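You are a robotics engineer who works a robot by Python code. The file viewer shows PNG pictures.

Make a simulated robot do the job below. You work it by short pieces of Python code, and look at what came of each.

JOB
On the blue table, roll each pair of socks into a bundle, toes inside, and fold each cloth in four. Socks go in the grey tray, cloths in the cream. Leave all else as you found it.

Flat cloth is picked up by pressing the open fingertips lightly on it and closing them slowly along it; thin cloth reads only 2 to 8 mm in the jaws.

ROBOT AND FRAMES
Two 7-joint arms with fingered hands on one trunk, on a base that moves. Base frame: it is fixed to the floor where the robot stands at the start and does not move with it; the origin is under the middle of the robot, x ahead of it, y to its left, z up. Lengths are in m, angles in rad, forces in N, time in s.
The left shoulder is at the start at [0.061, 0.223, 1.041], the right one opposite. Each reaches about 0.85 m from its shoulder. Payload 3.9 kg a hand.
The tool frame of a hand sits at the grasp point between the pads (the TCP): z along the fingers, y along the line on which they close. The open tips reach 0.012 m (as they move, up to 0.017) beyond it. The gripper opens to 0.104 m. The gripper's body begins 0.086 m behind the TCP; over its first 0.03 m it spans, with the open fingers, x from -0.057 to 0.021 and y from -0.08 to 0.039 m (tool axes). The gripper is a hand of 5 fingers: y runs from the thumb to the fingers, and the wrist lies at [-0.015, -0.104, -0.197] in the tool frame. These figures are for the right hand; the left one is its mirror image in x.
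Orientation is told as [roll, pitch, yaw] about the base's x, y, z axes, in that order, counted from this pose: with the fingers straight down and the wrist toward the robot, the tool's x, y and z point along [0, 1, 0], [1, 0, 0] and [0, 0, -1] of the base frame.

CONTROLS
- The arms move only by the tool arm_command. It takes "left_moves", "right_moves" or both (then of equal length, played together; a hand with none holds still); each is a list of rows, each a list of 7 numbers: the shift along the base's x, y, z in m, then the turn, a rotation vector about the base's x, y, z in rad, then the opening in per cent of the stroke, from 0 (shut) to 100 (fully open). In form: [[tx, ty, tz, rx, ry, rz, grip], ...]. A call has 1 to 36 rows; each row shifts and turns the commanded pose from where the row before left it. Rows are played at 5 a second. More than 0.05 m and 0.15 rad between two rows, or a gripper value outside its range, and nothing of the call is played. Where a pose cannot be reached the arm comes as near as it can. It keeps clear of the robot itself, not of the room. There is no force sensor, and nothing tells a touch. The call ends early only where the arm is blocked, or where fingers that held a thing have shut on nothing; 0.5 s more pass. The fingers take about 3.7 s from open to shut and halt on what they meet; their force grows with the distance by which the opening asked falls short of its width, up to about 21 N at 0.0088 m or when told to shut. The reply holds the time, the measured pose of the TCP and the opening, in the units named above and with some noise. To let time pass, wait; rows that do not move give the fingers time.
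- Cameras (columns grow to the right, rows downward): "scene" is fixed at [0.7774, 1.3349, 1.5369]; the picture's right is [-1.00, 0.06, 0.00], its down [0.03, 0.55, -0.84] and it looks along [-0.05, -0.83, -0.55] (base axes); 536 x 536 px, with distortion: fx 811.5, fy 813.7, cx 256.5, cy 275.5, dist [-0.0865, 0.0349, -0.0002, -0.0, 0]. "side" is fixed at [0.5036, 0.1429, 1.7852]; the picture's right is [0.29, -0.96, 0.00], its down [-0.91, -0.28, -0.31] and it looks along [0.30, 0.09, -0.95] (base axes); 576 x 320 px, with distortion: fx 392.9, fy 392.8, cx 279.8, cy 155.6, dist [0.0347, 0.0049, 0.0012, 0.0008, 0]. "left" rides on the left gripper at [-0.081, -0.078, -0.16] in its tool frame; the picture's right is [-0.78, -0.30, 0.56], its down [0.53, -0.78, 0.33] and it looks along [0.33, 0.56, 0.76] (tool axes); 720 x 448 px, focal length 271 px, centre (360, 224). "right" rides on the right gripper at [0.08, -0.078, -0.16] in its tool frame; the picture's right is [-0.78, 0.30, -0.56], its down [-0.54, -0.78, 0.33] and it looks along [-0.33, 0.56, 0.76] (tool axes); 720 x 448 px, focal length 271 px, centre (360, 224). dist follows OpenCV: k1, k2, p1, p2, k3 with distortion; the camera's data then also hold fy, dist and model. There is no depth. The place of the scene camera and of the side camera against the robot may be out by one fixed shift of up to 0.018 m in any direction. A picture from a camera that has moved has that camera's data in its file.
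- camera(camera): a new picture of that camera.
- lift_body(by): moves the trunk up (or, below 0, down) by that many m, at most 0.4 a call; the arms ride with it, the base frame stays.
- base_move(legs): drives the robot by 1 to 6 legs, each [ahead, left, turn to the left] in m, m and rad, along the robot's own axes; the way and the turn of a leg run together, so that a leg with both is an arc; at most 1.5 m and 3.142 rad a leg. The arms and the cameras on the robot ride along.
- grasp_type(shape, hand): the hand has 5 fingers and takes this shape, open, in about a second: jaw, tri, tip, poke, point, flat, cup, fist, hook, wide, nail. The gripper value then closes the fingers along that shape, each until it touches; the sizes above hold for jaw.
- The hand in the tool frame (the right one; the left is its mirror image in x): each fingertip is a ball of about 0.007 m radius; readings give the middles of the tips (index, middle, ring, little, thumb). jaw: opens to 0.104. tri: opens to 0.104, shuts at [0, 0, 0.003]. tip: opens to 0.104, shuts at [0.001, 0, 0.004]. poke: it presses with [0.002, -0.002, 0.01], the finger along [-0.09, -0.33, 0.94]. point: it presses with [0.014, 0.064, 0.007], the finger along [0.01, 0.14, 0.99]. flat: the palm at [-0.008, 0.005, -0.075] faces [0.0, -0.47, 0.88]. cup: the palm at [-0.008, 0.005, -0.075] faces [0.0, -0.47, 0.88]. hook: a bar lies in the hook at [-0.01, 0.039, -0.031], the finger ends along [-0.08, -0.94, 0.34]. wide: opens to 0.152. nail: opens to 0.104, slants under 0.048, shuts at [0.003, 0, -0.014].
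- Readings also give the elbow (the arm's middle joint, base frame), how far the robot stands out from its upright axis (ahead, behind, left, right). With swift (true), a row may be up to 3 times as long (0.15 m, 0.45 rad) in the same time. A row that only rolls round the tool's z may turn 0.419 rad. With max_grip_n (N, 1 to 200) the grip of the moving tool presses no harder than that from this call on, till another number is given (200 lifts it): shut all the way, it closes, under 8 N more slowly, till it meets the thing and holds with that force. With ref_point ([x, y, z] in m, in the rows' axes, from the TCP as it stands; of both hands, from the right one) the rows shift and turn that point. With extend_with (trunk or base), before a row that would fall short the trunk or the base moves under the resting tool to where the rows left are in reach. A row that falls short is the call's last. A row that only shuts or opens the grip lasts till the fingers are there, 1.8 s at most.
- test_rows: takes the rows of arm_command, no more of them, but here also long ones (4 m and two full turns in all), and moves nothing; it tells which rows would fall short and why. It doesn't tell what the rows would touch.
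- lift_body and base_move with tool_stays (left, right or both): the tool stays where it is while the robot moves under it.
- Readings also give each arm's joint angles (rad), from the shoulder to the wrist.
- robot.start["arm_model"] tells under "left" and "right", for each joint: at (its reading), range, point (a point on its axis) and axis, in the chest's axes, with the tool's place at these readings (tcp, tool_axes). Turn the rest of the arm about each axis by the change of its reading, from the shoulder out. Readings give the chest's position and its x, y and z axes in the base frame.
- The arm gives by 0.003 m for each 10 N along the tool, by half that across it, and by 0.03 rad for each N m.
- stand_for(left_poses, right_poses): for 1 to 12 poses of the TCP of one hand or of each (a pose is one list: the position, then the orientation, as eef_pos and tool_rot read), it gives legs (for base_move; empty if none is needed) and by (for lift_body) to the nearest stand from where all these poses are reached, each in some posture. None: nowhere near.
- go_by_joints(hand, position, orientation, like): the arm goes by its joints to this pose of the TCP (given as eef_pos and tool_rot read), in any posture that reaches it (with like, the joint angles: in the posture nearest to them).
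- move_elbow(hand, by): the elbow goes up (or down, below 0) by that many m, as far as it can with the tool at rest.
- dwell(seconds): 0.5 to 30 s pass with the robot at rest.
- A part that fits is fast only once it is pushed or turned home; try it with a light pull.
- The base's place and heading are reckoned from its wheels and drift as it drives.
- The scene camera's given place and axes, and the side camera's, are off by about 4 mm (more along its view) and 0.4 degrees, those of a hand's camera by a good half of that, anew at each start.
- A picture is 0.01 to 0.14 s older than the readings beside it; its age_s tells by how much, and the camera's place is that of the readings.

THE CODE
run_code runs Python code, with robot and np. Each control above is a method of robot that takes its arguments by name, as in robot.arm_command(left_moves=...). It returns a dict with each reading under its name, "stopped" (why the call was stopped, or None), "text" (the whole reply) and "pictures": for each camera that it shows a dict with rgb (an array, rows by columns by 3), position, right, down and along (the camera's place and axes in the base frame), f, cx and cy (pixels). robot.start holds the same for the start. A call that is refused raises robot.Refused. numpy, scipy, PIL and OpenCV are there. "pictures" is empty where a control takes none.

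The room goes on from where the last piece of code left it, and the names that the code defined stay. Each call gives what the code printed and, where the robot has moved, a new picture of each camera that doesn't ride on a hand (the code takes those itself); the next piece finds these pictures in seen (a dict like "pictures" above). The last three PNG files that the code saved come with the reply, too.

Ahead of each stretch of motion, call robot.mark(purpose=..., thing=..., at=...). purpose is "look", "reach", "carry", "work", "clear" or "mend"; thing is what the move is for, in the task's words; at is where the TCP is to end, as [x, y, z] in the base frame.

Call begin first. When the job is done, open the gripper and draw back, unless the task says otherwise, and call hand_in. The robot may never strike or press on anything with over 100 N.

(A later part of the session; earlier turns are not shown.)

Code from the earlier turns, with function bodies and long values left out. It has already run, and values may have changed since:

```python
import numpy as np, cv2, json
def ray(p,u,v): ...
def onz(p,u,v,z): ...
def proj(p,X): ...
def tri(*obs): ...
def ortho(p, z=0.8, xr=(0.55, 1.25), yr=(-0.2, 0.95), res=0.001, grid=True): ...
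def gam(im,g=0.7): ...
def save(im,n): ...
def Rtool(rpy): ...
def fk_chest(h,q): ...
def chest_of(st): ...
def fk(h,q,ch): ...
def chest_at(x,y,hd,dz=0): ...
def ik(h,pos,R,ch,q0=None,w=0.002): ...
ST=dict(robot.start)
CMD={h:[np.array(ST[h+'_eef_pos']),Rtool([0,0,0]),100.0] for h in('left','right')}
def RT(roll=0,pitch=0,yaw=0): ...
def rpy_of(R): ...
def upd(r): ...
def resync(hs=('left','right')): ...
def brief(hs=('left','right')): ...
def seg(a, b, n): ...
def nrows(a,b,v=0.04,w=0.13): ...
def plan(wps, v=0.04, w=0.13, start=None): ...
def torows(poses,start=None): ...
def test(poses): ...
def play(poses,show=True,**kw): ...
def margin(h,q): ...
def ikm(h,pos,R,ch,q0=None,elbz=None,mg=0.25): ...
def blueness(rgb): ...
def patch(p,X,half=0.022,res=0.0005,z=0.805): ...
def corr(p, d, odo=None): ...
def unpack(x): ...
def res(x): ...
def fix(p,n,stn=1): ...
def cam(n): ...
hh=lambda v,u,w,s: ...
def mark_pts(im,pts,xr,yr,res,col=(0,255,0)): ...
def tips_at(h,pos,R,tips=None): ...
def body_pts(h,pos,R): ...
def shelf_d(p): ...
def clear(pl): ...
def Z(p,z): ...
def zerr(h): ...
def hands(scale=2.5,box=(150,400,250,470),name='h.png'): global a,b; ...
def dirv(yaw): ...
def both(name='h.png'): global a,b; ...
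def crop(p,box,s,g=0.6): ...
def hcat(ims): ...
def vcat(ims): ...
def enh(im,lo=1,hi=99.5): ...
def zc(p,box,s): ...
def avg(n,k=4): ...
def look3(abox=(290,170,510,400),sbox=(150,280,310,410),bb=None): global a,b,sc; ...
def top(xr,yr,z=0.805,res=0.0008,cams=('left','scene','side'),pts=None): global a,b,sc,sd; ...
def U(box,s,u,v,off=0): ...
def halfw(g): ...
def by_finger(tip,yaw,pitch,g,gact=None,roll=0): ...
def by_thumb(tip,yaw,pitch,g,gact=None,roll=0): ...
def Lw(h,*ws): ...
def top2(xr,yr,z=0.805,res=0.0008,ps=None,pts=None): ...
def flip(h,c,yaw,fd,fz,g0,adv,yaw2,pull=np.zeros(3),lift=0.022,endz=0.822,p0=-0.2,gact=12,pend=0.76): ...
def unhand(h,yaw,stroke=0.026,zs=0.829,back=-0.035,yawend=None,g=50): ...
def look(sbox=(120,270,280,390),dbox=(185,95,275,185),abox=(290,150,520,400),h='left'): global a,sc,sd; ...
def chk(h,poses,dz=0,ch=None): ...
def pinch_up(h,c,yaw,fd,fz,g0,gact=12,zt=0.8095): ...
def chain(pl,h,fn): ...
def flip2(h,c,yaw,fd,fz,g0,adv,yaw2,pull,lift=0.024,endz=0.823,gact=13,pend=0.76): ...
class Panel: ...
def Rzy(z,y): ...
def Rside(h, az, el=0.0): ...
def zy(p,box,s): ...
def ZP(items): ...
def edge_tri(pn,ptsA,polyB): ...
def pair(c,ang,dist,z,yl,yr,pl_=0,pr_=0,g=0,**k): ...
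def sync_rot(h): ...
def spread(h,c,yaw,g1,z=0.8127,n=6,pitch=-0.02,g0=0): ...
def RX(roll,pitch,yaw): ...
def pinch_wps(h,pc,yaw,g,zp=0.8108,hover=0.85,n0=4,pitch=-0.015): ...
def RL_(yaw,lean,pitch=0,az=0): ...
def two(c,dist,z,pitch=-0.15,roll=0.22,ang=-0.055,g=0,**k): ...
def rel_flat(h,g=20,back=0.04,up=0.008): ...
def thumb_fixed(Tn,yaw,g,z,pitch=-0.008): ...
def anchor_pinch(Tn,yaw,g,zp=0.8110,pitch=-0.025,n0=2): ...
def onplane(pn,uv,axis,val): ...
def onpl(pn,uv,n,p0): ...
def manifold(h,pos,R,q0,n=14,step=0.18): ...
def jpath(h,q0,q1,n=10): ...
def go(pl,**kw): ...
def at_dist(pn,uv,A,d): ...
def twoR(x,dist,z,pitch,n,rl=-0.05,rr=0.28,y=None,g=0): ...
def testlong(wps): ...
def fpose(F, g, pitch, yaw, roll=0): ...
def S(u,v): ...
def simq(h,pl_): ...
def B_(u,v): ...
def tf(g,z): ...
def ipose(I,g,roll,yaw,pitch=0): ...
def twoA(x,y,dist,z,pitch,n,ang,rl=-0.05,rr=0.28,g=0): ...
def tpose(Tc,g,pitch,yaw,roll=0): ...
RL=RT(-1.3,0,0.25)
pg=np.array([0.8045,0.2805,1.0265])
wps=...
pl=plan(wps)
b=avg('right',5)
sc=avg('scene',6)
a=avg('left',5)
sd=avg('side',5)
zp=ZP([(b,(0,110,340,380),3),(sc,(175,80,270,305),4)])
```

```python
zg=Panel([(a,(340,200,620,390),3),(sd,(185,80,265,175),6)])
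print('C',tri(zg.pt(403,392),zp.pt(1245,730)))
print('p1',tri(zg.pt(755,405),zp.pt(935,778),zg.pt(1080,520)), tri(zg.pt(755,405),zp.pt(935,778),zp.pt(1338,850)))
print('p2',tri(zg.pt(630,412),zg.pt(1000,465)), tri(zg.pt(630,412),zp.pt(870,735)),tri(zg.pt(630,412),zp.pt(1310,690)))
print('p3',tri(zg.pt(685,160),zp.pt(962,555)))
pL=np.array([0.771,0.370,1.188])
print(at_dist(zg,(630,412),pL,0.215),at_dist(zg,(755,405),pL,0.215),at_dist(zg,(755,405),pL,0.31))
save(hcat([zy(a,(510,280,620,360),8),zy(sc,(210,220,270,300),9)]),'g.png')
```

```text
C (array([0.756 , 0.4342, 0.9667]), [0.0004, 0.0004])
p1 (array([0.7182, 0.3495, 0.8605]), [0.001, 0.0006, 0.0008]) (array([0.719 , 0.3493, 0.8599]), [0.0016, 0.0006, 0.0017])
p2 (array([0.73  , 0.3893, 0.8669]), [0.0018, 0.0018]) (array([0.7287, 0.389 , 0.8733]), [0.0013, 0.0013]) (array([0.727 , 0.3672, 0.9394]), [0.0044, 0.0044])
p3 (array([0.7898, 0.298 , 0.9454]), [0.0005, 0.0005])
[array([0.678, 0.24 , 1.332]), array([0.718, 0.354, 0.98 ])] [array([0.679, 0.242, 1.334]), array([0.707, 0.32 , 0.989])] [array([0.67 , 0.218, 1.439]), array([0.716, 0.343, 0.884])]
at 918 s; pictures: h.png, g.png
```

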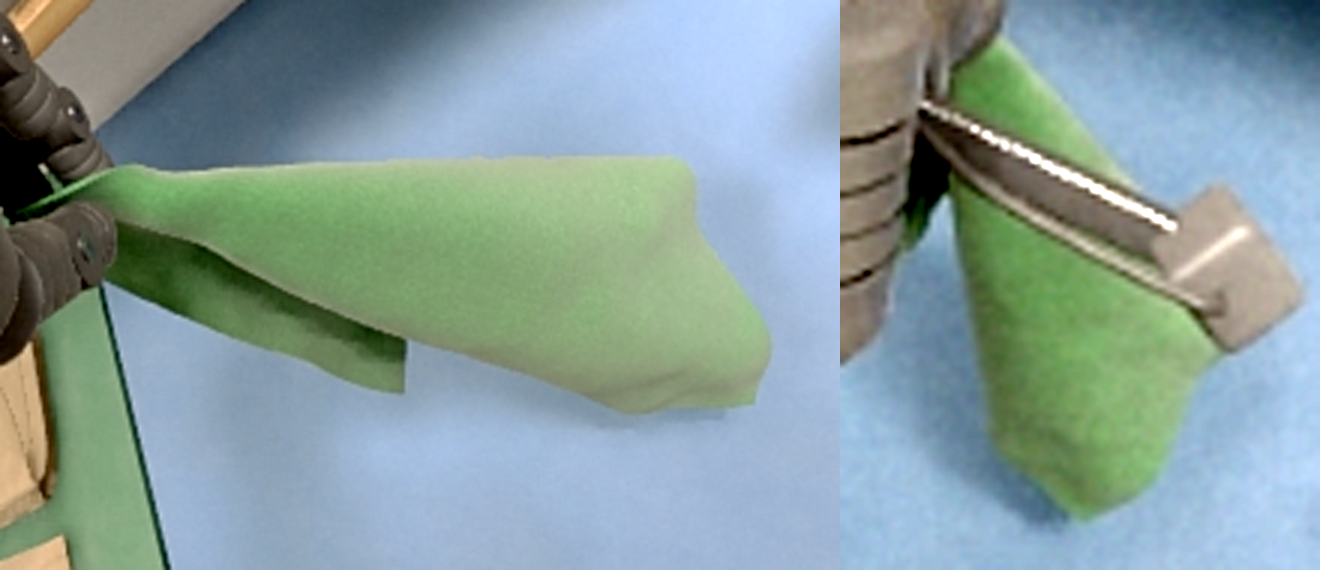

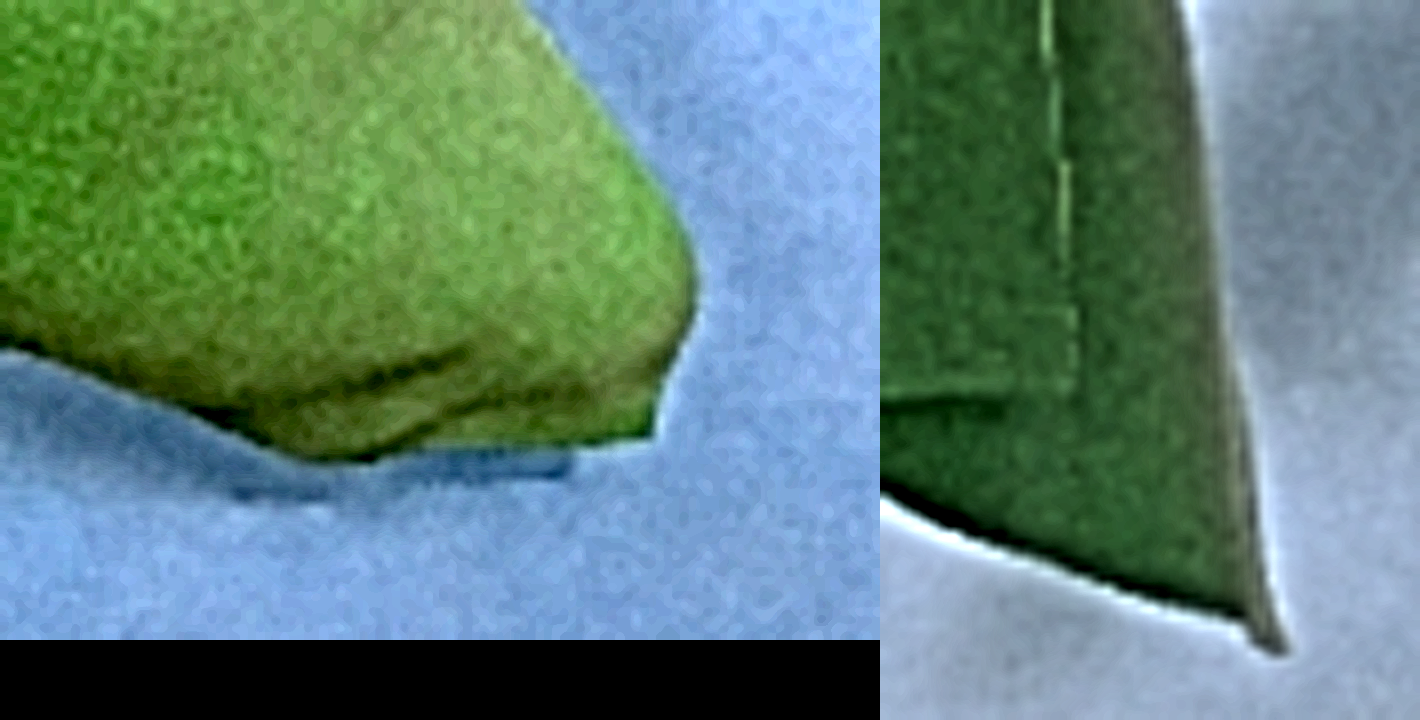

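```python
ch=chest_of(ST)
for roll,pit,yaw in [(-0.3,-0.1,1.3),(-0.3,0.2,1.5),(0.0,0.3,1.5),(-0.6,0.1,1.2),(-0.6,0.3,1.5)]:
    wps=[{'left':((0.78,0.37,1.19),RT(roll,pit,yaw),0),'n':10}]
    pl=plan(wps); clear(pl)
    print(roll,pit,yaw,simq('left',pl['left'])[-1],robot.test_rows(**torows(pl))['text'][:160])
zp=ZP([(a,(360,240,500,340),6),(b,(50,155,190,280),5)])
```

```text
left rows 11 shelf clearance 0.069 at 0 body over table 0.406
-0.3 -0.1 1.3 [ 2.25  0.08 -2.05  1.59  1.67 -1.76  2.7 ] every row is in reach
left fingertips at the last pose, as now bent (base frame): [[0.79, 0.378, 1.19], [0.774, 0.381, 1.186], [0.756, 0.383, 1.183], [0.739, 0.
left rows 13 shelf clearance 0.068 at 0 body over table 0.399
-0.3 0.2 1.5 [ 2.4   0.09 -2.24  1.55  2.02 -1.47  2.77] every row is in reach
left fingertips at the last pose, as now bent (base frame): [[0.789, 0.379, 1.187], [0.773, 0.378, 1.184], [0.755, 0.376, 1.182], [0.737, 
left rows 13 shelf clearance 0.065 at 2 body over table 0.403
0.0 0.3 1.5 [ 2.17  0.19 -1.99  1.31  2.   -1.76  2.5 ] every row is in reach
left fingertips at the last pose, as now bent (base frame): [[0.788, 0.378, 1.185], [0.772, 0.378, 1.186], [0.754, 0.377, 1.19], [0.739, 0
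left rows 12 shelf clearance 0.069 at 0 body over table 0.390
-0.6 0.1 1.2 [ 2.    0.37 -1.7   1.9   1.25 -1.81  2.91] every row is in reach
left fingertips at the last pose, as now bent (base frame): [[0.79, 0.377, 1.19], [0.777, 0.38, 1.182], [0.76, 0.382, 1.175], [0.743, 0.39
left rows 14 shelf clearance 0.069 at 0 body over table 0.385
-0.6 0.3 1.5 [ 1.77  0.36 -1.41  1.75  1.21 -2.01  3.  ] every row is in reach
left fingertips at the last pose, as now bent (base frame): [[0.788, 0.38, 1.189], [0.774, 0.376, 1.181], [0.758, 0.372, 1.175], [0.739, 0
at 918 s; pictures: scene, side, h.png
```

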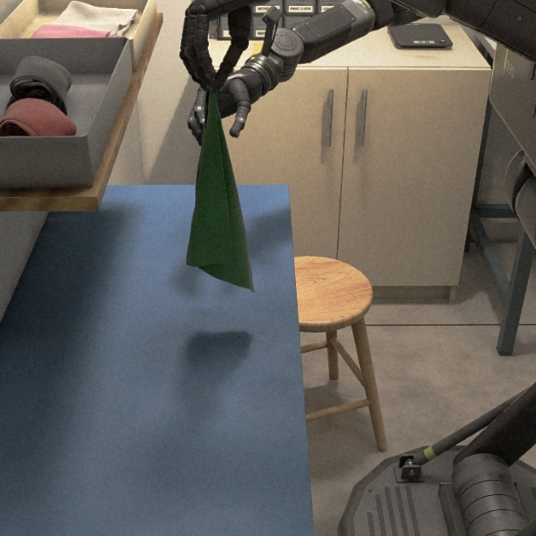

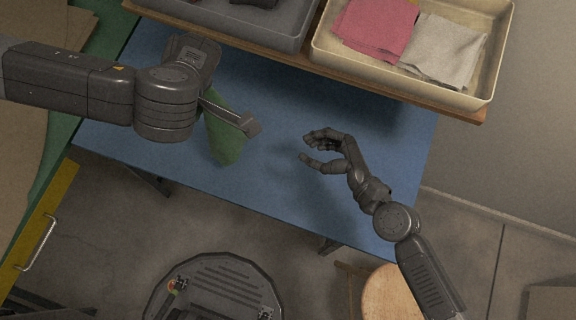

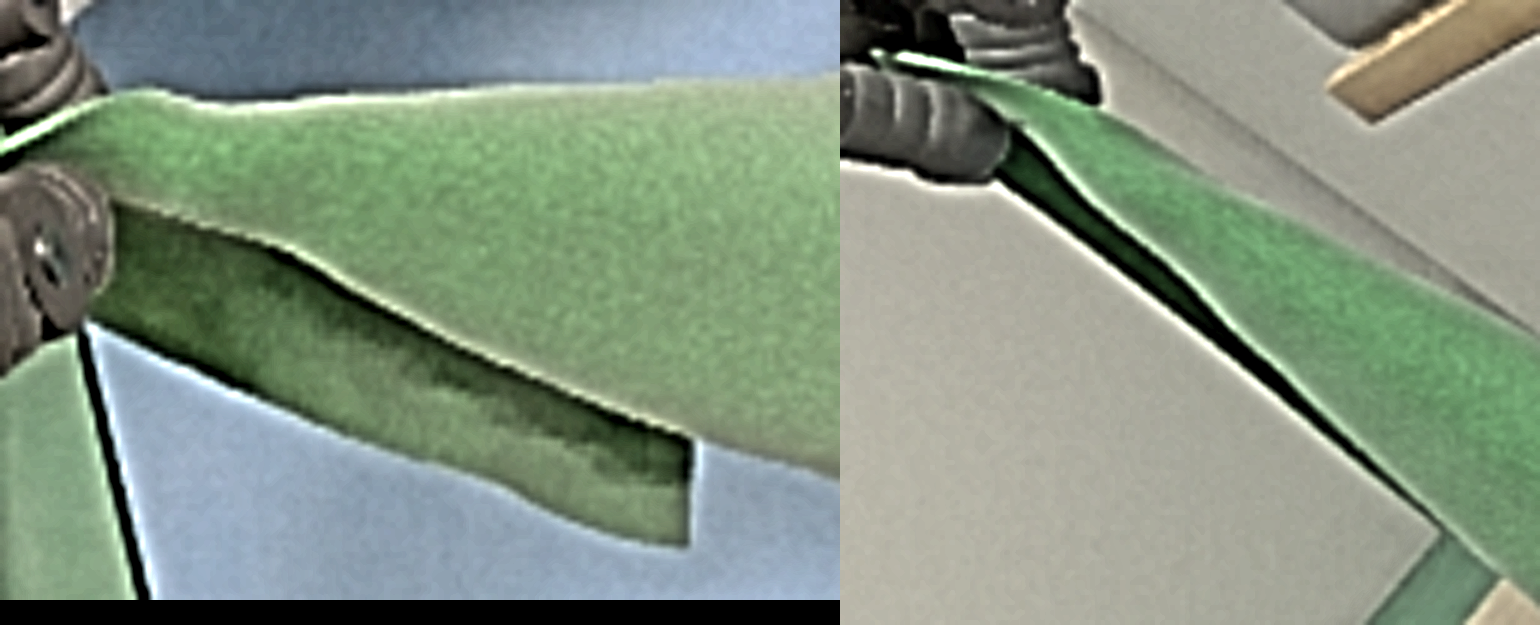

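```python
ch=chest_of(ST)
for roll,pit,yaw in [(0.3,0.3,1.3),(0.2,0.4,1.4),(0.3,0.0,1.1),(0.15,0.2,1.3)]:
    pl=plan([{'left':((0.77,0.37,1.19),RT(roll,pit,yaw),0),'n':10}])
    print(roll,pit,yaw,simq('left',pl['left'])[-1],robot.test_rows(**torows(pl))['text'][:100])
def twoB(x,y,dist,z,pitch,n,ang,Rl,rr=0.35):
    w=twoA(x,y,dist,z,pitch,n,ang,rr=rr); w['left']=(w['left'][0],Rl,0); return w
Rl=RT(-0.3,0.2,1.1); D=0.2
wps=[{'left':((0.77,0.37,1.19),RT(0.15,0.2,1.3),0),'right':((0.74,0.31,0.98),RT(1.3,0,-0.2),0),'n':5},
 twoB(0.75,0.33,D,1.085,-0.03,5,-0.055,Rl),twoB(0.69,0.33,D,1.05,0.05,2,-0.055,Rl),twoB(0.76,0.33,D,0.975,-0.08,2,-0.055,Rl),twoB(0.865,0.33,D,0.89,-0.27,3,-0.055,Rl),twoB(0.775,0.33,D,0.893,-0.38,3,-0.055,Rl),twoB(0.708,0.33,D,0.823,-0.58,3,-0.055,RT(-0.3,0.1,1.1))]
pl=plan(wps); clear(pl)
print(robot.test_rows(**torows(pl))['text'][:600])
print(np.array(simq('left',pl['left'])[9::2]))
```

```text
0.3 0.3 1.3 [ 2.25 -0.01 -2.32  1.08  2.33 -1.78  1.92] every row is in reach
left fingertips at the last pose, as now bent (base frame): [[0.777, 0.377, 1.
0.2 0.4 1.4 [ 2.18  0.16 -2.09  1.2   2.19 -1.76  2.18] every row is in reach
left fingertips at the last pose, as now bent (base frame): [[0.777, 0.377, 1.
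0.3 0.0 1.1 [ 2.28 -0.13 -2.34  1.15  2.12 -1.8   1.88] every row is in reach
left fingertips at the last pose, as now bent (base frame): [[0.779, 0.377, 1.
0.15 0.2 1.3 [ 2.25  0.06 -2.17  1.23  2.12 -1.76  2.16] every row is in reach
left fingertips at the last pose, as now bent (base frame): [[0.778, 0.378, 1.
left rows 34 shelf clearance 0.008 at 26 body over table 0.035
right rows 34 shelf clearance 0.071 at 18 body over table 0.038
right hand would fall short: row 15, 16, 17, 18, 19 (row 15: joint 3, 5 at its end (1 is at the shoulder); short by 0.006 m and 0.052 rad; another posture of the arm reaches the last pose; with extend_with the robot looks for a place from which the rows are in reach)
left fingertips at the last pose, as now bent (base frame): [[0.724, 0.436, 0.822], [0.709, 0.441, 0.818], [0.692, 0.446, 0.816], [0.677, 0.457, 0.823], [0.713, 0.428, 0.824]]
right fingertips at the last pose, as now bent (base frame): [[0.72, 0.236, 0.831], [0.723, 0.22, 0.826], [0.724, 0.203, 0.825], [0.721, 0.185, 0.831], [0.6
[[ 2.23  0.08 -2.12  1.28  2.03 -1.76  2.1 ]
 [ 2.26  0.11 -2.18  1.35  2.08 -1.67  2.22]
 [ 2.29  0.2  -2.2   1.56  1.99 -1.51  2.34]
 [ 2.3   0.28 -2.24  1.75  1.85 -1.36  2.48]
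 [ 2.31  0.34 -2.3   1.91  1.68 -1.23  2.63]
 [ 2.08  0.51 -2.08  2.1   1.4  -1.44  2.81]
 [ 1.6   0.61 -1.69  2.12  1.1  -1.76  2.76]
 [ 1.52  0.57 -1.75  1.93  0.99 -1.63  2.67]
 [ 1.46  0.51 -1.78  1.68  0.94 -1.49  2.56]
 [ 1.39  0.41 -1.8   1.39  0.92 -1.34  2.44]
 [ 1.39  0.49 -1.82  1.66  0.87 -1.44  2.6 ]
 [ 1.33  0.51 -1.86  1.81  0.77 -1.53  2.75]
 [ 1.05  0.5  -1.74  1.85  0.51 -1.69  2.75]]
at 918 s; pictures: scene, side
```

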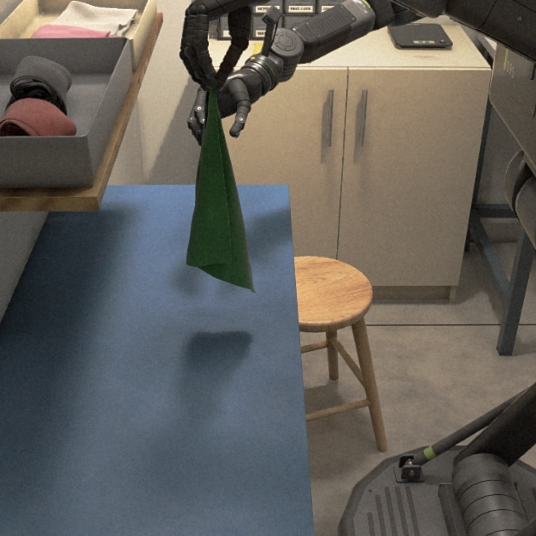

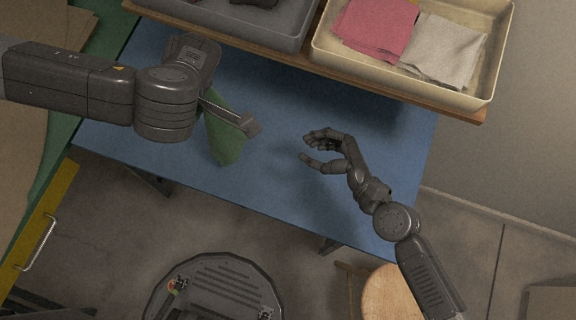

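```python
for yr in (-0.25,-0.1):
    wps=[{'left':((0.795,0.345,1.19),RT(0.25,0.2,1.3),0),'right':((0.715,0.23,0.995),RT(1.25,0,yr),22),'n':10}]
    pl=plan(wps); clear(pl); ch=chest_of(ST)
    print(simq('left',pl['left'])[-1],simq('right',pl['right'])[1::2]); print(robot.test_rows(**torows(pl))['text'][:200])
```

```text
left rows 11 shelf clearance 0.047 at 10 body over table 0.408
right rows 11 shelf clearance 0.084 at 0 body over table 0.161
[ 2.18 -0.15 -2.35  0.88  2.27 -1.83  1.92] [array([ 0.97,  1.12, -1.36,  1.91,  2.17, -0.11,  0.37]), array([ 1.11,  1.12, -1.58,  1.96,  2.2 ,  0.06,  0.37]), array([ 1.18,  1.1 , -1.73,  2.02,  2.3 ,  0.21,  0.29]), array([ 1.19,  1.08, -1.79,  2.06,  2.37,  0.34,  0.22]), array([ 1.17,  1.05, -1.82,  2.1 ,  2.4 ,  0.46,  0.17])]
every row is in reach
left fingertips at the last pose, as now bent (base frame): [[0.803, 0.352, 1.184], [0.788, 0.355, 1.189], [0.771, 0.359, 1.197], [0.762, 0.367, 1.212], [0.795, 0.342, 1.191]]
ri
left rows 11 shelf clearance 0.047 at 10 body over table 0.408
right rows 11 shelf clearance 0.083 at 0 body over table 0.161
[ 2.18 -0.15 -2.35  0.88  2.27 -1.83  1.92] [array([ 0.91,  1.11, -1.28,  1.89,  2.19, -0.17,  0.32]), array([ 0.94,  1.11, -1.36,  1.92,  2.16, -0.08,  0.35]), array([ 0.99,  1.1 , -1.47,  1.96,  2.17,  0.02,  0.36]), array([ 1.03,  1.09, -1.57,  1.99,  2.2 ,  0.11,  0.33]), array([ 1.04,  1.07, -1.63,  2.01,  2.23,  0.2 ,  0.29])]
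every row is in reach
left fingertips at the last pose, as now bent (base frame): [[0.803, 0.352, 1.184], [0.788, 0.355, 1.189], [0.771, 0.359, 1.197], [0.762, 0.367, 1.212], [0.795, 0.342, 1.191]]
ri
at 918 s; pictures: scene, side
```

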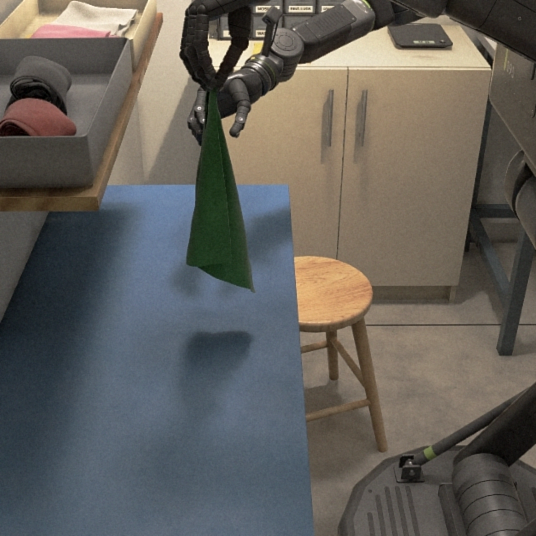

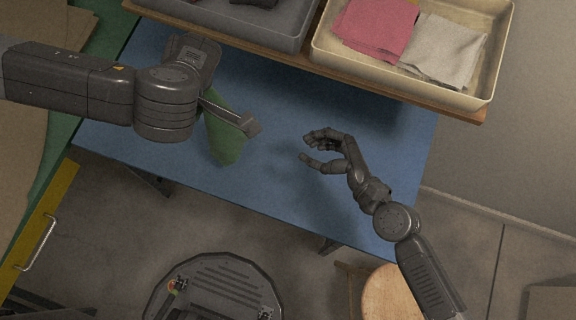

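```python
for r1 in (0.6,0.8):
    wps=[{'left':((0.785,0.355,1.19),RT(0.28,0.05,0.65),0),'right':((0.735,0.21,1.04),RT(r1,0,-0.15),22),'n':5},
         {'left':((0.795,0.345,1.19),RT(0.25,0.2,1.3),0),'right':((0.71,0.26,1.0),RT(1.1,0,-0.25),22),'n':5}]
    pl=plan(wps); ch=chest_of(ST)
    print(np.array(simq('right',pl['right']))[1::2]); print(robot.test_rows(**torows(pl))['text'][:60])
```

```text
[[ 1.01  1.11 -1.27  1.99  1.22 -0.36  1.26]
 [ 1.04  1.05 -1.21  2.11  0.9  -0.69  1.52]
 [ 1.12  0.94 -1.24  2.18  0.78 -1.02  1.62]
 [ 0.97  0.96 -1.2   2.21  0.6  -0.88  1.78]
 [ 0.78  0.95 -1.14  2.22  0.38 -0.74  1.95]
 [ 0.55  0.89 -1.04  2.2   0.14 -0.62  2.11]]
every row is in reach
left fingertips at the last pose, as n
[[ 1.05  1.12 -1.36  1.97  1.31 -0.25  1.21]
 [ 0.98  1.08 -1.21  2.08  0.91 -0.51  1.55]
 [ 1.    1.02 -1.19  2.17  0.74 -0.77  1.68]
 [ 0.86  1.   -1.15  2.2   0.55 -0.71  1.83]
 [ 0.7   0.95 -1.08  2.21  0.35 -0.67  1.97]
 [ 0.53  0.88 -1.01  2.2   0.16 -0.62  2.08]]
every row is in reach
left fingertips at the last pose, as n
at 918 s; pictures: scene, side
```

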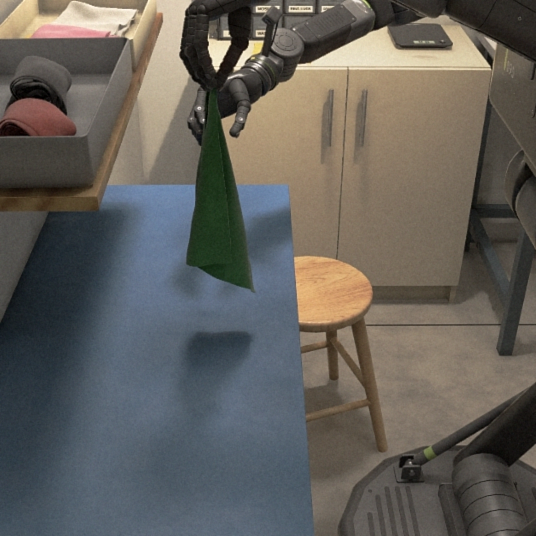

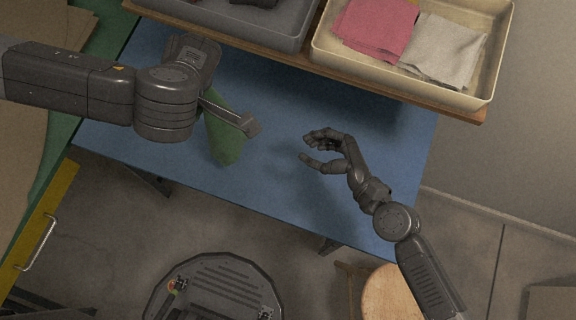

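```python
wps=[{'left':((0.785,0.355,1.19),RT(0.28,0.05,0.65),0),'right':((0.735,0.205,1.04),RT(0.75,0,-0.15),22),'n':5},
     {'left':((0.795,0.345,1.19),RT(0.25,0.2,1.3),0),'right':((0.712,0.25,1.0),RT(1.1,0,-0.22),22),'n':5}]
pl=plan(wps)
robot.mark(purpose='reach',thing='green cloth corner',at=[0.712,0.25,1.0])
r=go(pl)
for i in range(20): cam('right')
b=avg('right',3); sc=avg('scene',3); a=avg('left',3); sd=avg('side',4)
both()
```

```text
l [0.7963, 0.3466, 1.1909] [0.25, 0.197, 1.295] w 0.0003 err mm [1.3 1.6 0.9] er [ 0.003 -0.001 -0.005] q [2.032, -0.044, -1.937, 0.885, 1.888, -2.012, 2.021] elb [0.608, 0.503, 1.388]
r [0.713, 0.2493, 0.9992] [1.101, 0.0, -0.222] w 0.0232 err mm [ 1.  -0.7 -0.8] er [ 0.001 -0.    -0.002] q [0.66, 0.963, -1.152, 2.18, 0.12, -0.536, 2.203] elb [0.41, -0.161, 1.095]
t 922.0 stopped None chest [0.2645, 0.3264, 1.2499]
at 924 s; pictures: scene, side, h.png
```

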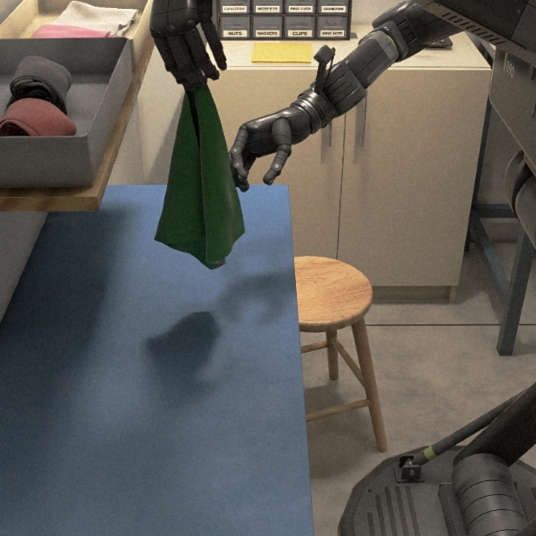

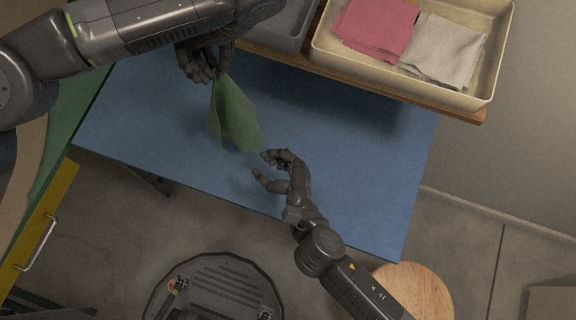

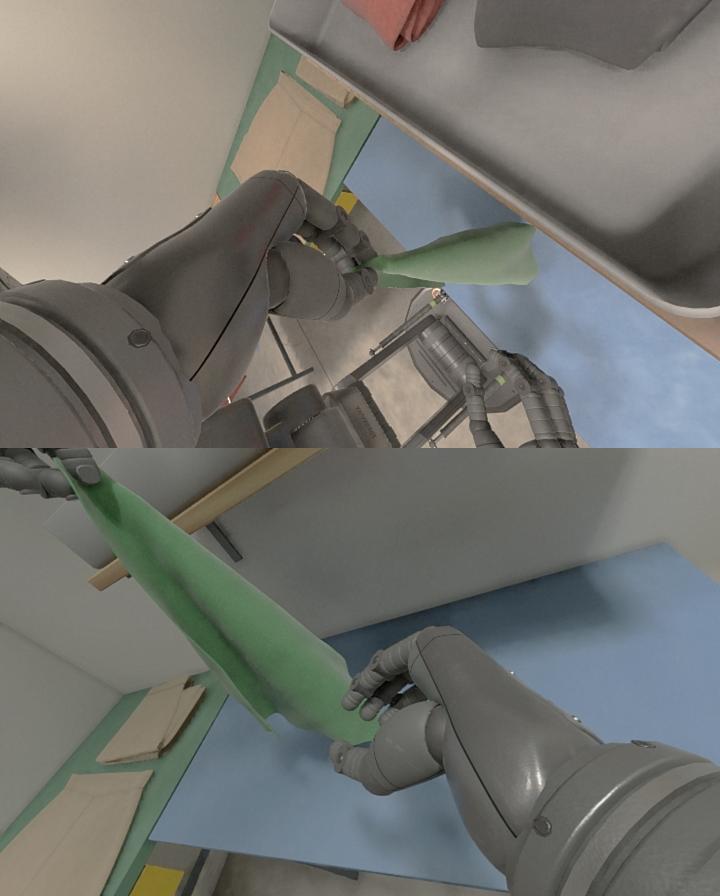

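```python
b=avg('right',4); sc=avg('scene',5); a=avg('left',3); sd=avg('side',8)
zp=ZP([(b,(190,180,330,310),5),(sd,(195,80,275,165),7),(sc,(145,170,255,275),5)])
```

```text
at 924 s; pictures: h.png
```

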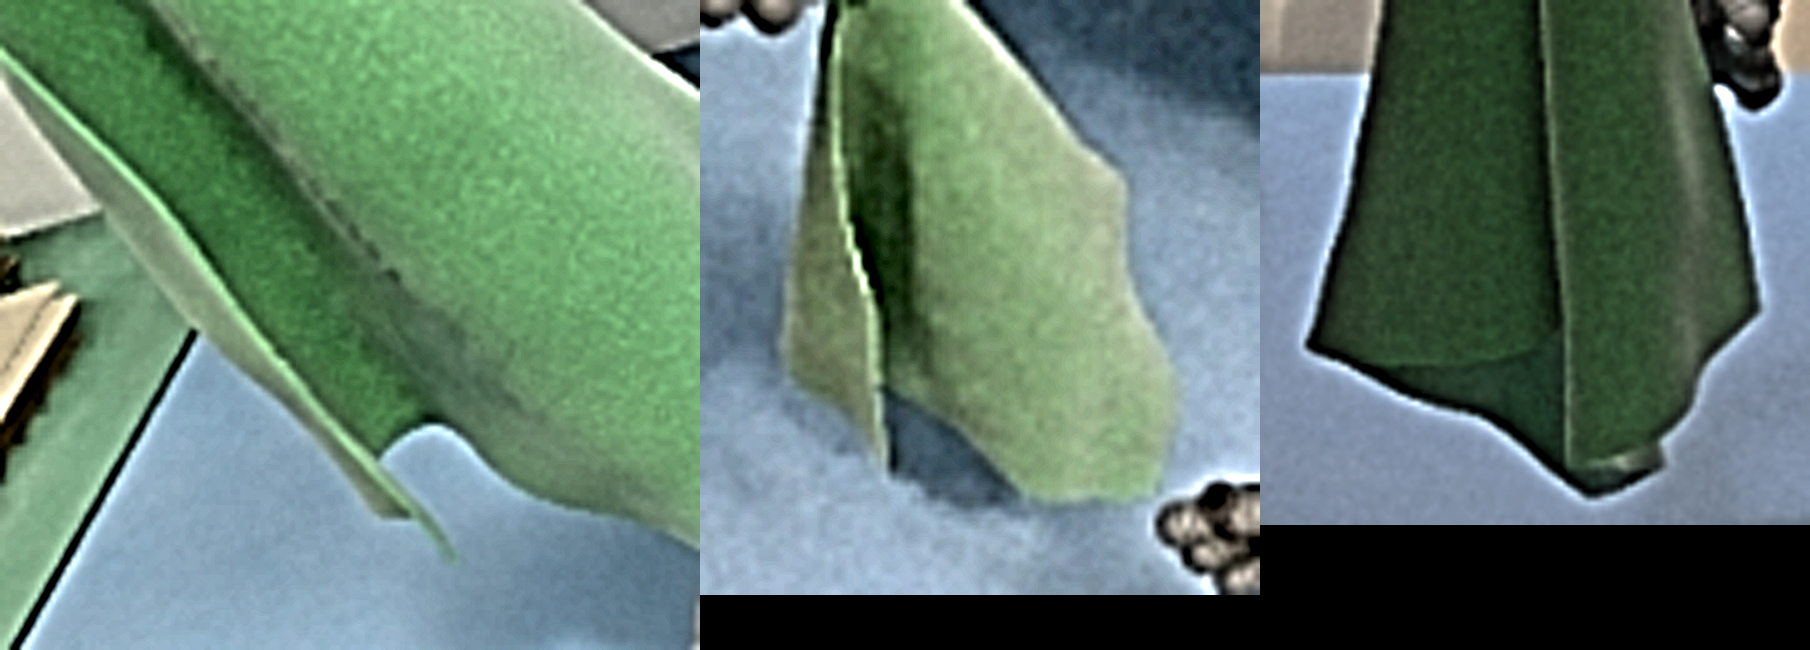

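```python
print('C',zp.tri((458,560),(888,470),(1760,312)), zp.tri((458,560),(888,470)))
print('side');edge_tri(zp,[(420,512),(370,460),(290,372),(220,285),(150,200)],[(888,470),(880,400),(875,310),(855,240),(840,150)])
print('bottom');edge_tri(zp,[(410,517),(380,517)],[(888,470),(860,430),(830,400),(785,372)])
print(zp.tri((380,517),(1700,370)),zp.tri((380,517),(1695,405)))
```

```text
C (array([0.734 , 0.3498, 0.9632]), [0.0013, 0.0013, 0.0006]) (array([0.7326, 0.3478, 0.9666]), [0.0006, 0.0006])
side
(420, 512) [886. 452.] (array([0.7342, 0.3464, 0.9811]), [0.0, 0.0])
(370, 460) [884. 432.] (array([0.7354, 0.3451, 0.9975]), [0.0001, 0.0001])
(290, 372) [880. 396.] (array([0.7385, 0.3438, 1.021 ]), [0.0001, 0.0001])
(220, 285) [878. 359.] (array([0.743 , 0.3433, 1.0401]), [0.0001, 0.0001])
(150, 200) [876. 329.] (array([0.7457, 0.3418, 1.058 ]), [0.0001, 0.0001])
bottom
(410, 517) [870. 445.] (array([0.7361, 0.3528, 0.9775]), [0.0, 0.0])
(380, 517) [888. 470.] (array([0.7251, 0.3406, 0.9945]), [0.0001, 0.0001])
(array([0.7506, 0.3801, 0.9616]), [0.0013, 0.0013]) (array([0.7535, 0.3872, 0.9555]), [0.0, 0.0])
at 924 s; pictures: none, as the robot has not moved
```

```python
RR=RT(1.3,0,-0.5); pg=np.array([0.7385,0.357,0.9785])
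wps=Lw('right',(((0.715,0.312,0.987),RR,20),3),((pg,RR,20),3))
pl=plan(wps); clear(pl); ch=chest_of(ST); print(simq('right',pl['right'])[-1])
robot.mark(purpose='reach',thing='green cloth corner',at=list(pg))
r=go(pl)
b=avg('right',2); sd=avg('side',3)
zp=ZP([(b,(260,190,440,350),5),(sd,(190,100,260,170),11)])
```

```text
right rows 6 shelf clearance 0.159 at 0 body over table 0.142
[ 0.36  0.42 -1.03  2.   -0.48 -0.8   2.42]
r [0.739, 0.3573, 0.9782] [1.3, 0.002, -0.501] w 0.0224 err mm [ 0.5  0.3 -0.3] er [ 0.001  0.002 -0.001] q [0.358, 0.422, -1.026, 1.998, -0.482, -0.798, 2.417] elb [0.402, -0.02, 0.968]
t 926.0 stopped None chest [0.2643, 0.3273, 1.2506]
at 927 s; pictures: scene, side, h.png
```

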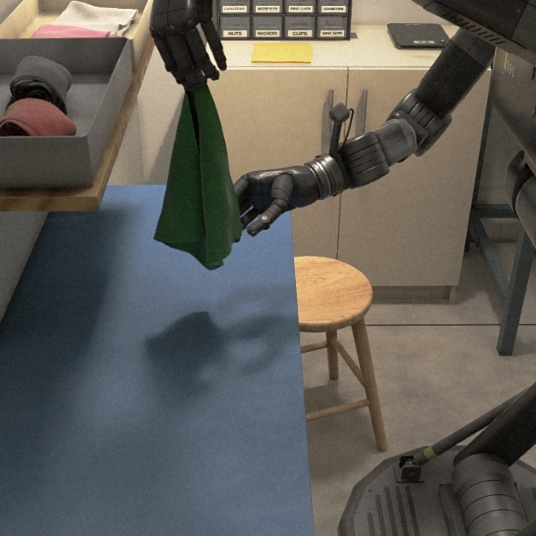

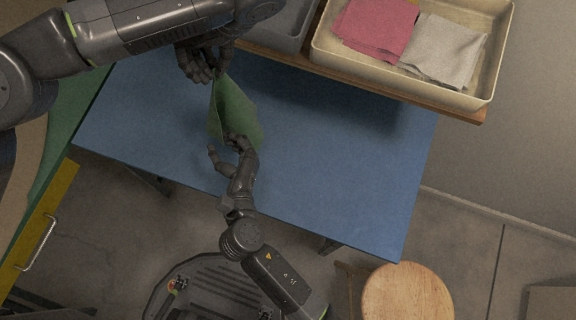

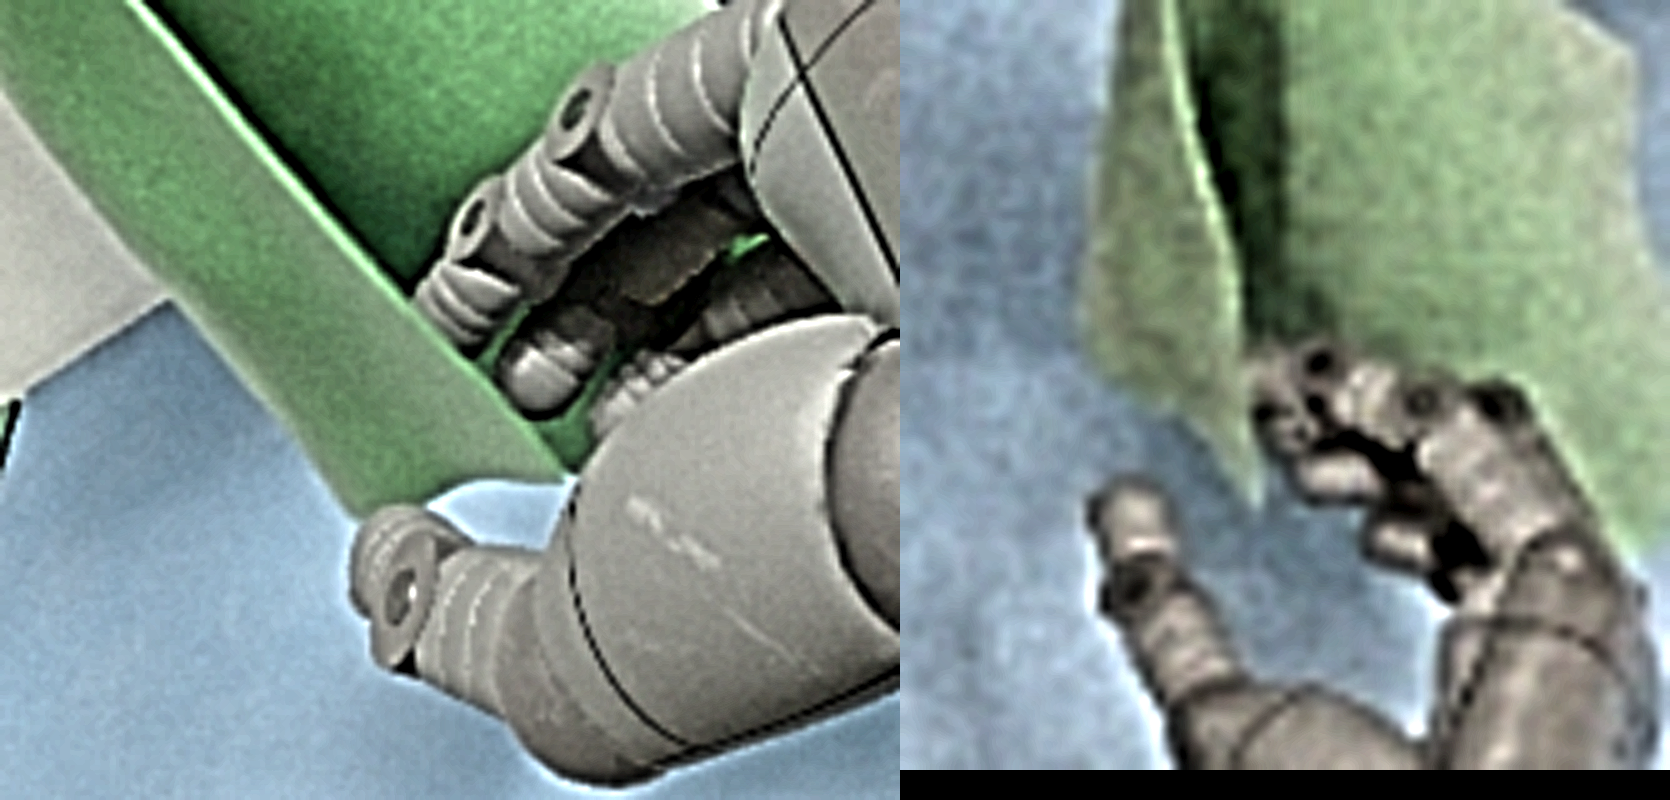

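```python
A=zp.tri((572,478),(1258,508)); p,R_,_=CMD['right']; q_=R_.T@(A[0]-p); print(A,q_.round(4))
d=R_@np.array([q_[0]+0.015,0,q_[2]+0.009]); d=np.clip(d,-0.006,0.006); print('shift',d.round(4))
pg2=p+d+R_[:,1]*0.003
wps=Lw('right',((pg2,R_,18),1),((pg2,R_,0),5),((pg2,R_,0),1))
robot.mark(purpose='reach',thing='green cloth corner',at=list(pg2))
r=go(plan(wps))
b=avg('right',2); sd=avg('side',3)
zp=ZP([(b,(260,190,440,350),5),(sd,(190,100,260,170),11)]); print(ST['right_fingertips'],ST['left_fingertips'])
```

```text
(array([0.7358, 0.3485, 0.9648]), [0.001, 0.001]) [-0.0155  0.0017 -0.0048]
shift [ 0.0019  0.0034 -0.0017]
r [0.7435, 0.3591, 0.9765] [1.299, 0.002, -0.501] w 0.0019 err mm [ 0.5  0.1 -0.3] er [ 0.     0.002 -0.001] q [0.365, 0.412, -1.023, 1.981, -0.478, -0.789, 2.416] elb [0.405, -0.017, 0.967]
t 930.3 stopped None chest [0.2644, 0.3274, 1.2506]
[[0.0059, 0.0077, 0.004], [-0.0115, 0.0056, 0.003], [-0.0282, 0.0031, 0.0004], [-0.0429, 0.0059, -0.0119], [-0.0001, -0.0041, 0.001]] [[-0.0056, 0.0087, 0.0039], [0.0105, 0.0056, 0.0035], [0.0277, 0.002, -0.0005], [0.043, 0.0047, -0.0117], [0.0003, -0.0035, 0.0024]]
at 931 s; pictures: scene, side, h.png
```

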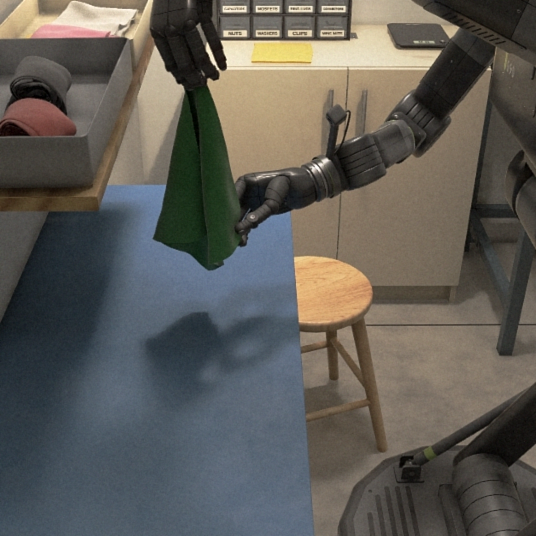

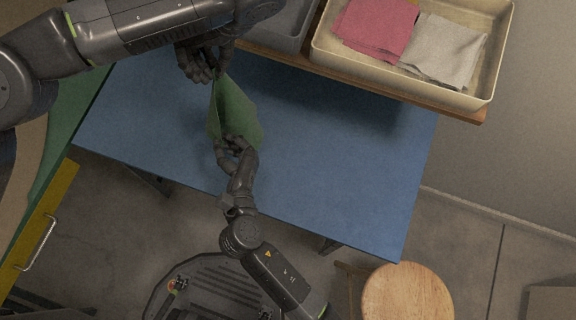

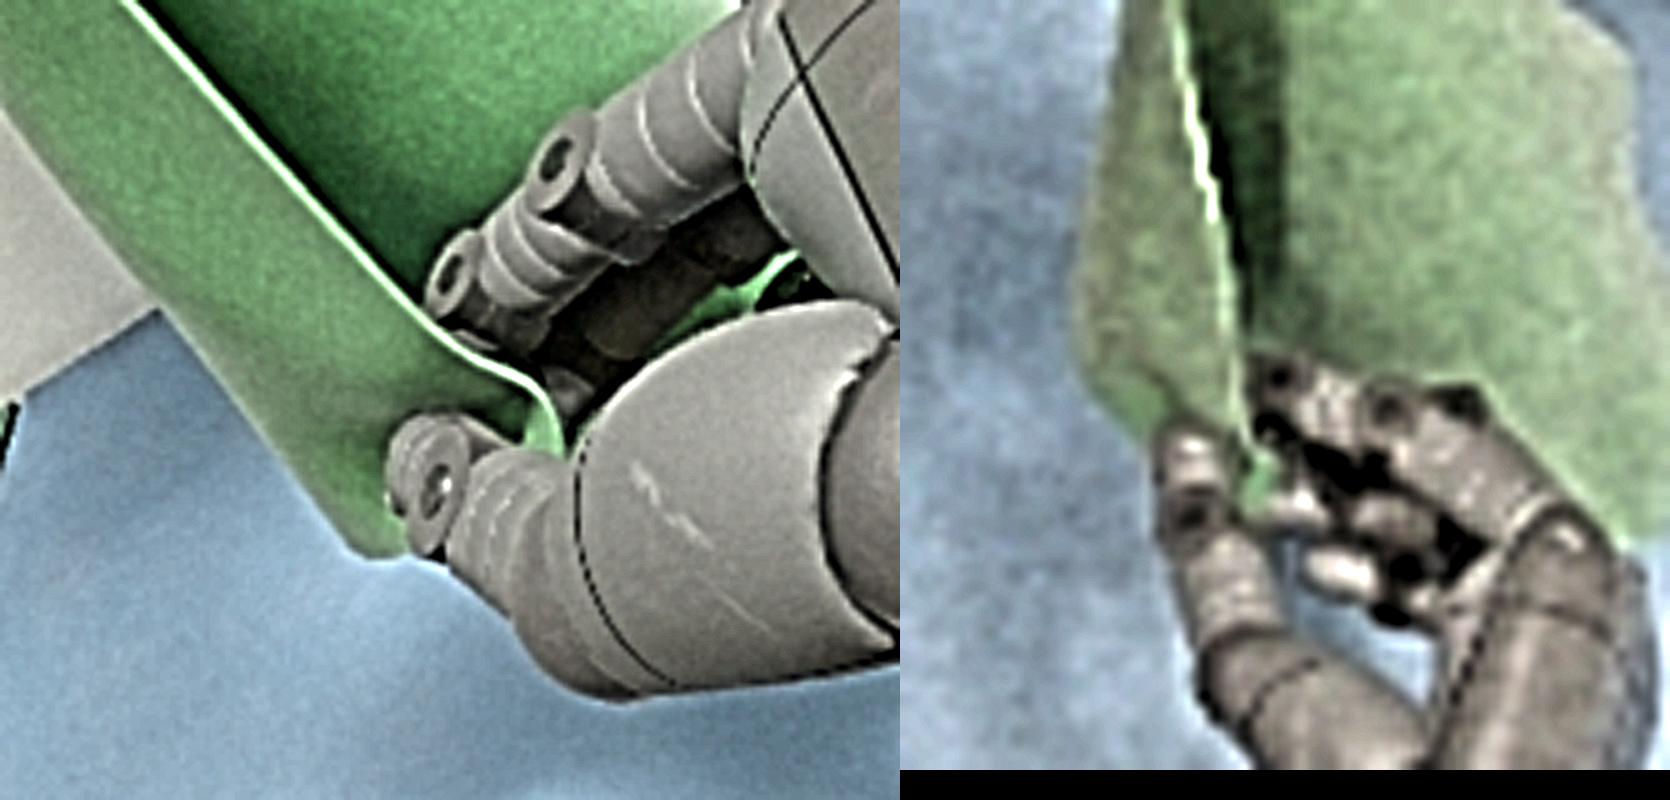

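```python
Rl=RT(-0.3,0.15,1.15)
wps=[{'left':((0.785,0.395,1.15),RT(0.0,0.2,1.25),0),'right':((0.735,0.28,1.02),RT(0.95,0,-0.3),0),'n':5},
     twoB(0.75,0.33,0.198,1.085,-0.03,6,-0.055,Rl,rr=0.4)]
pl=plan(wps); clear(pl); ch=chest_of(ST)
print([round(float(np.linalg.norm(l[0]-r_[0])),3) for l,r_ in zip(pl['left'],pl['right'])]); print(simq('right',pl['right'])[-1],simq('left',pl['left'])[-1])
robot.mark(purpose='work',thing='green cloth',at=[0.75,0.33,1.085])
r=go(pl)
for i in range(8): cam('right')
b=avg('right',2); sc=avg('scene',2); a=avg('left',2); sd=avg('side',2)
both()
```

```text
left rows 11 shelf clearance 0.049 at 0 body over table 0.296
right rows 11 shelf clearance 0.071 at 10 body over table 0.153
[0.204, 0.191, 0.182, 0.179, 0.181, 0.174, 0.171, 0.172, 0.177, 0.186, 0.198]
[ 1.28  0.78 -1.2   2.13  0.9  -1.29  1.44] [ 2.29  0.32 -2.32  1.97  1.57 -1.24  2.79]
l [0.7561, 0.4301, 1.0861] [-0.297, 0.15, 1.143] w 0.0003 err mm [0.7 1.2 1.1] er [ 0.001  0.003 -0.007] q [2.1, 0.456, -2.073, 1.981, 1.436, -1.482, 2.763] elb [0.585, 0.665, 1.395]
r [0.7456, 0.2319, 1.0842] [0.407, -0.028, -0.051] w 0.0019 err mm [ 1.   0.8 -0.8] er [0.007 0.002 0.004] q [1.295, 0.791, -1.22, 2.133, 0.911, -1.269, 1.454] elb [0.518, -0.127, 1.191]
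t 933.4 stopped None chest [0.2646, 0.3275, 1.2511]
at 936 s; pictures: scene, side, h.png
```

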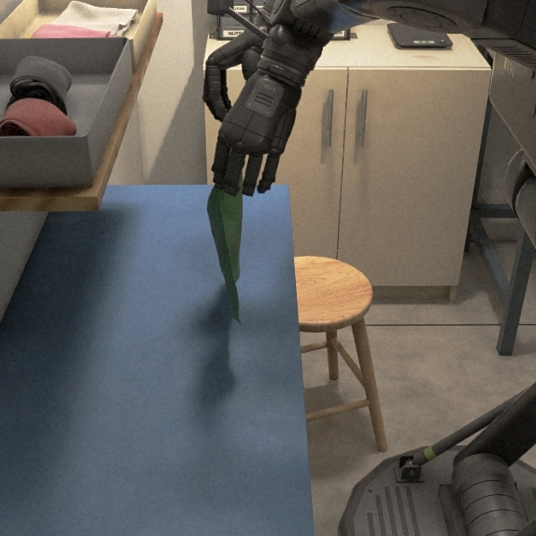

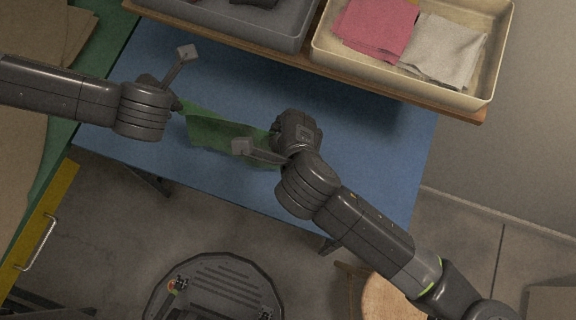

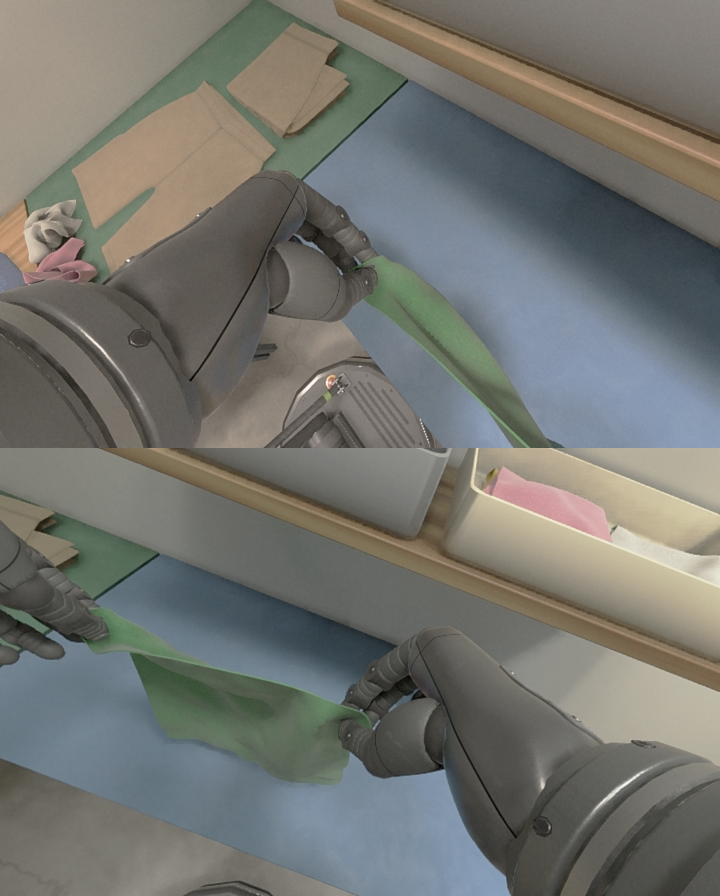

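```python
b=avg('right',3); sc=avg('scene',4); sd=avg('side',5)
zp=ZP([(b,(70,140,380,350),3),(sc,(195,175,260,335),4),(sd,(170,90,290,180),5)])
```

```text
at 936 s; pictures: h.png
```

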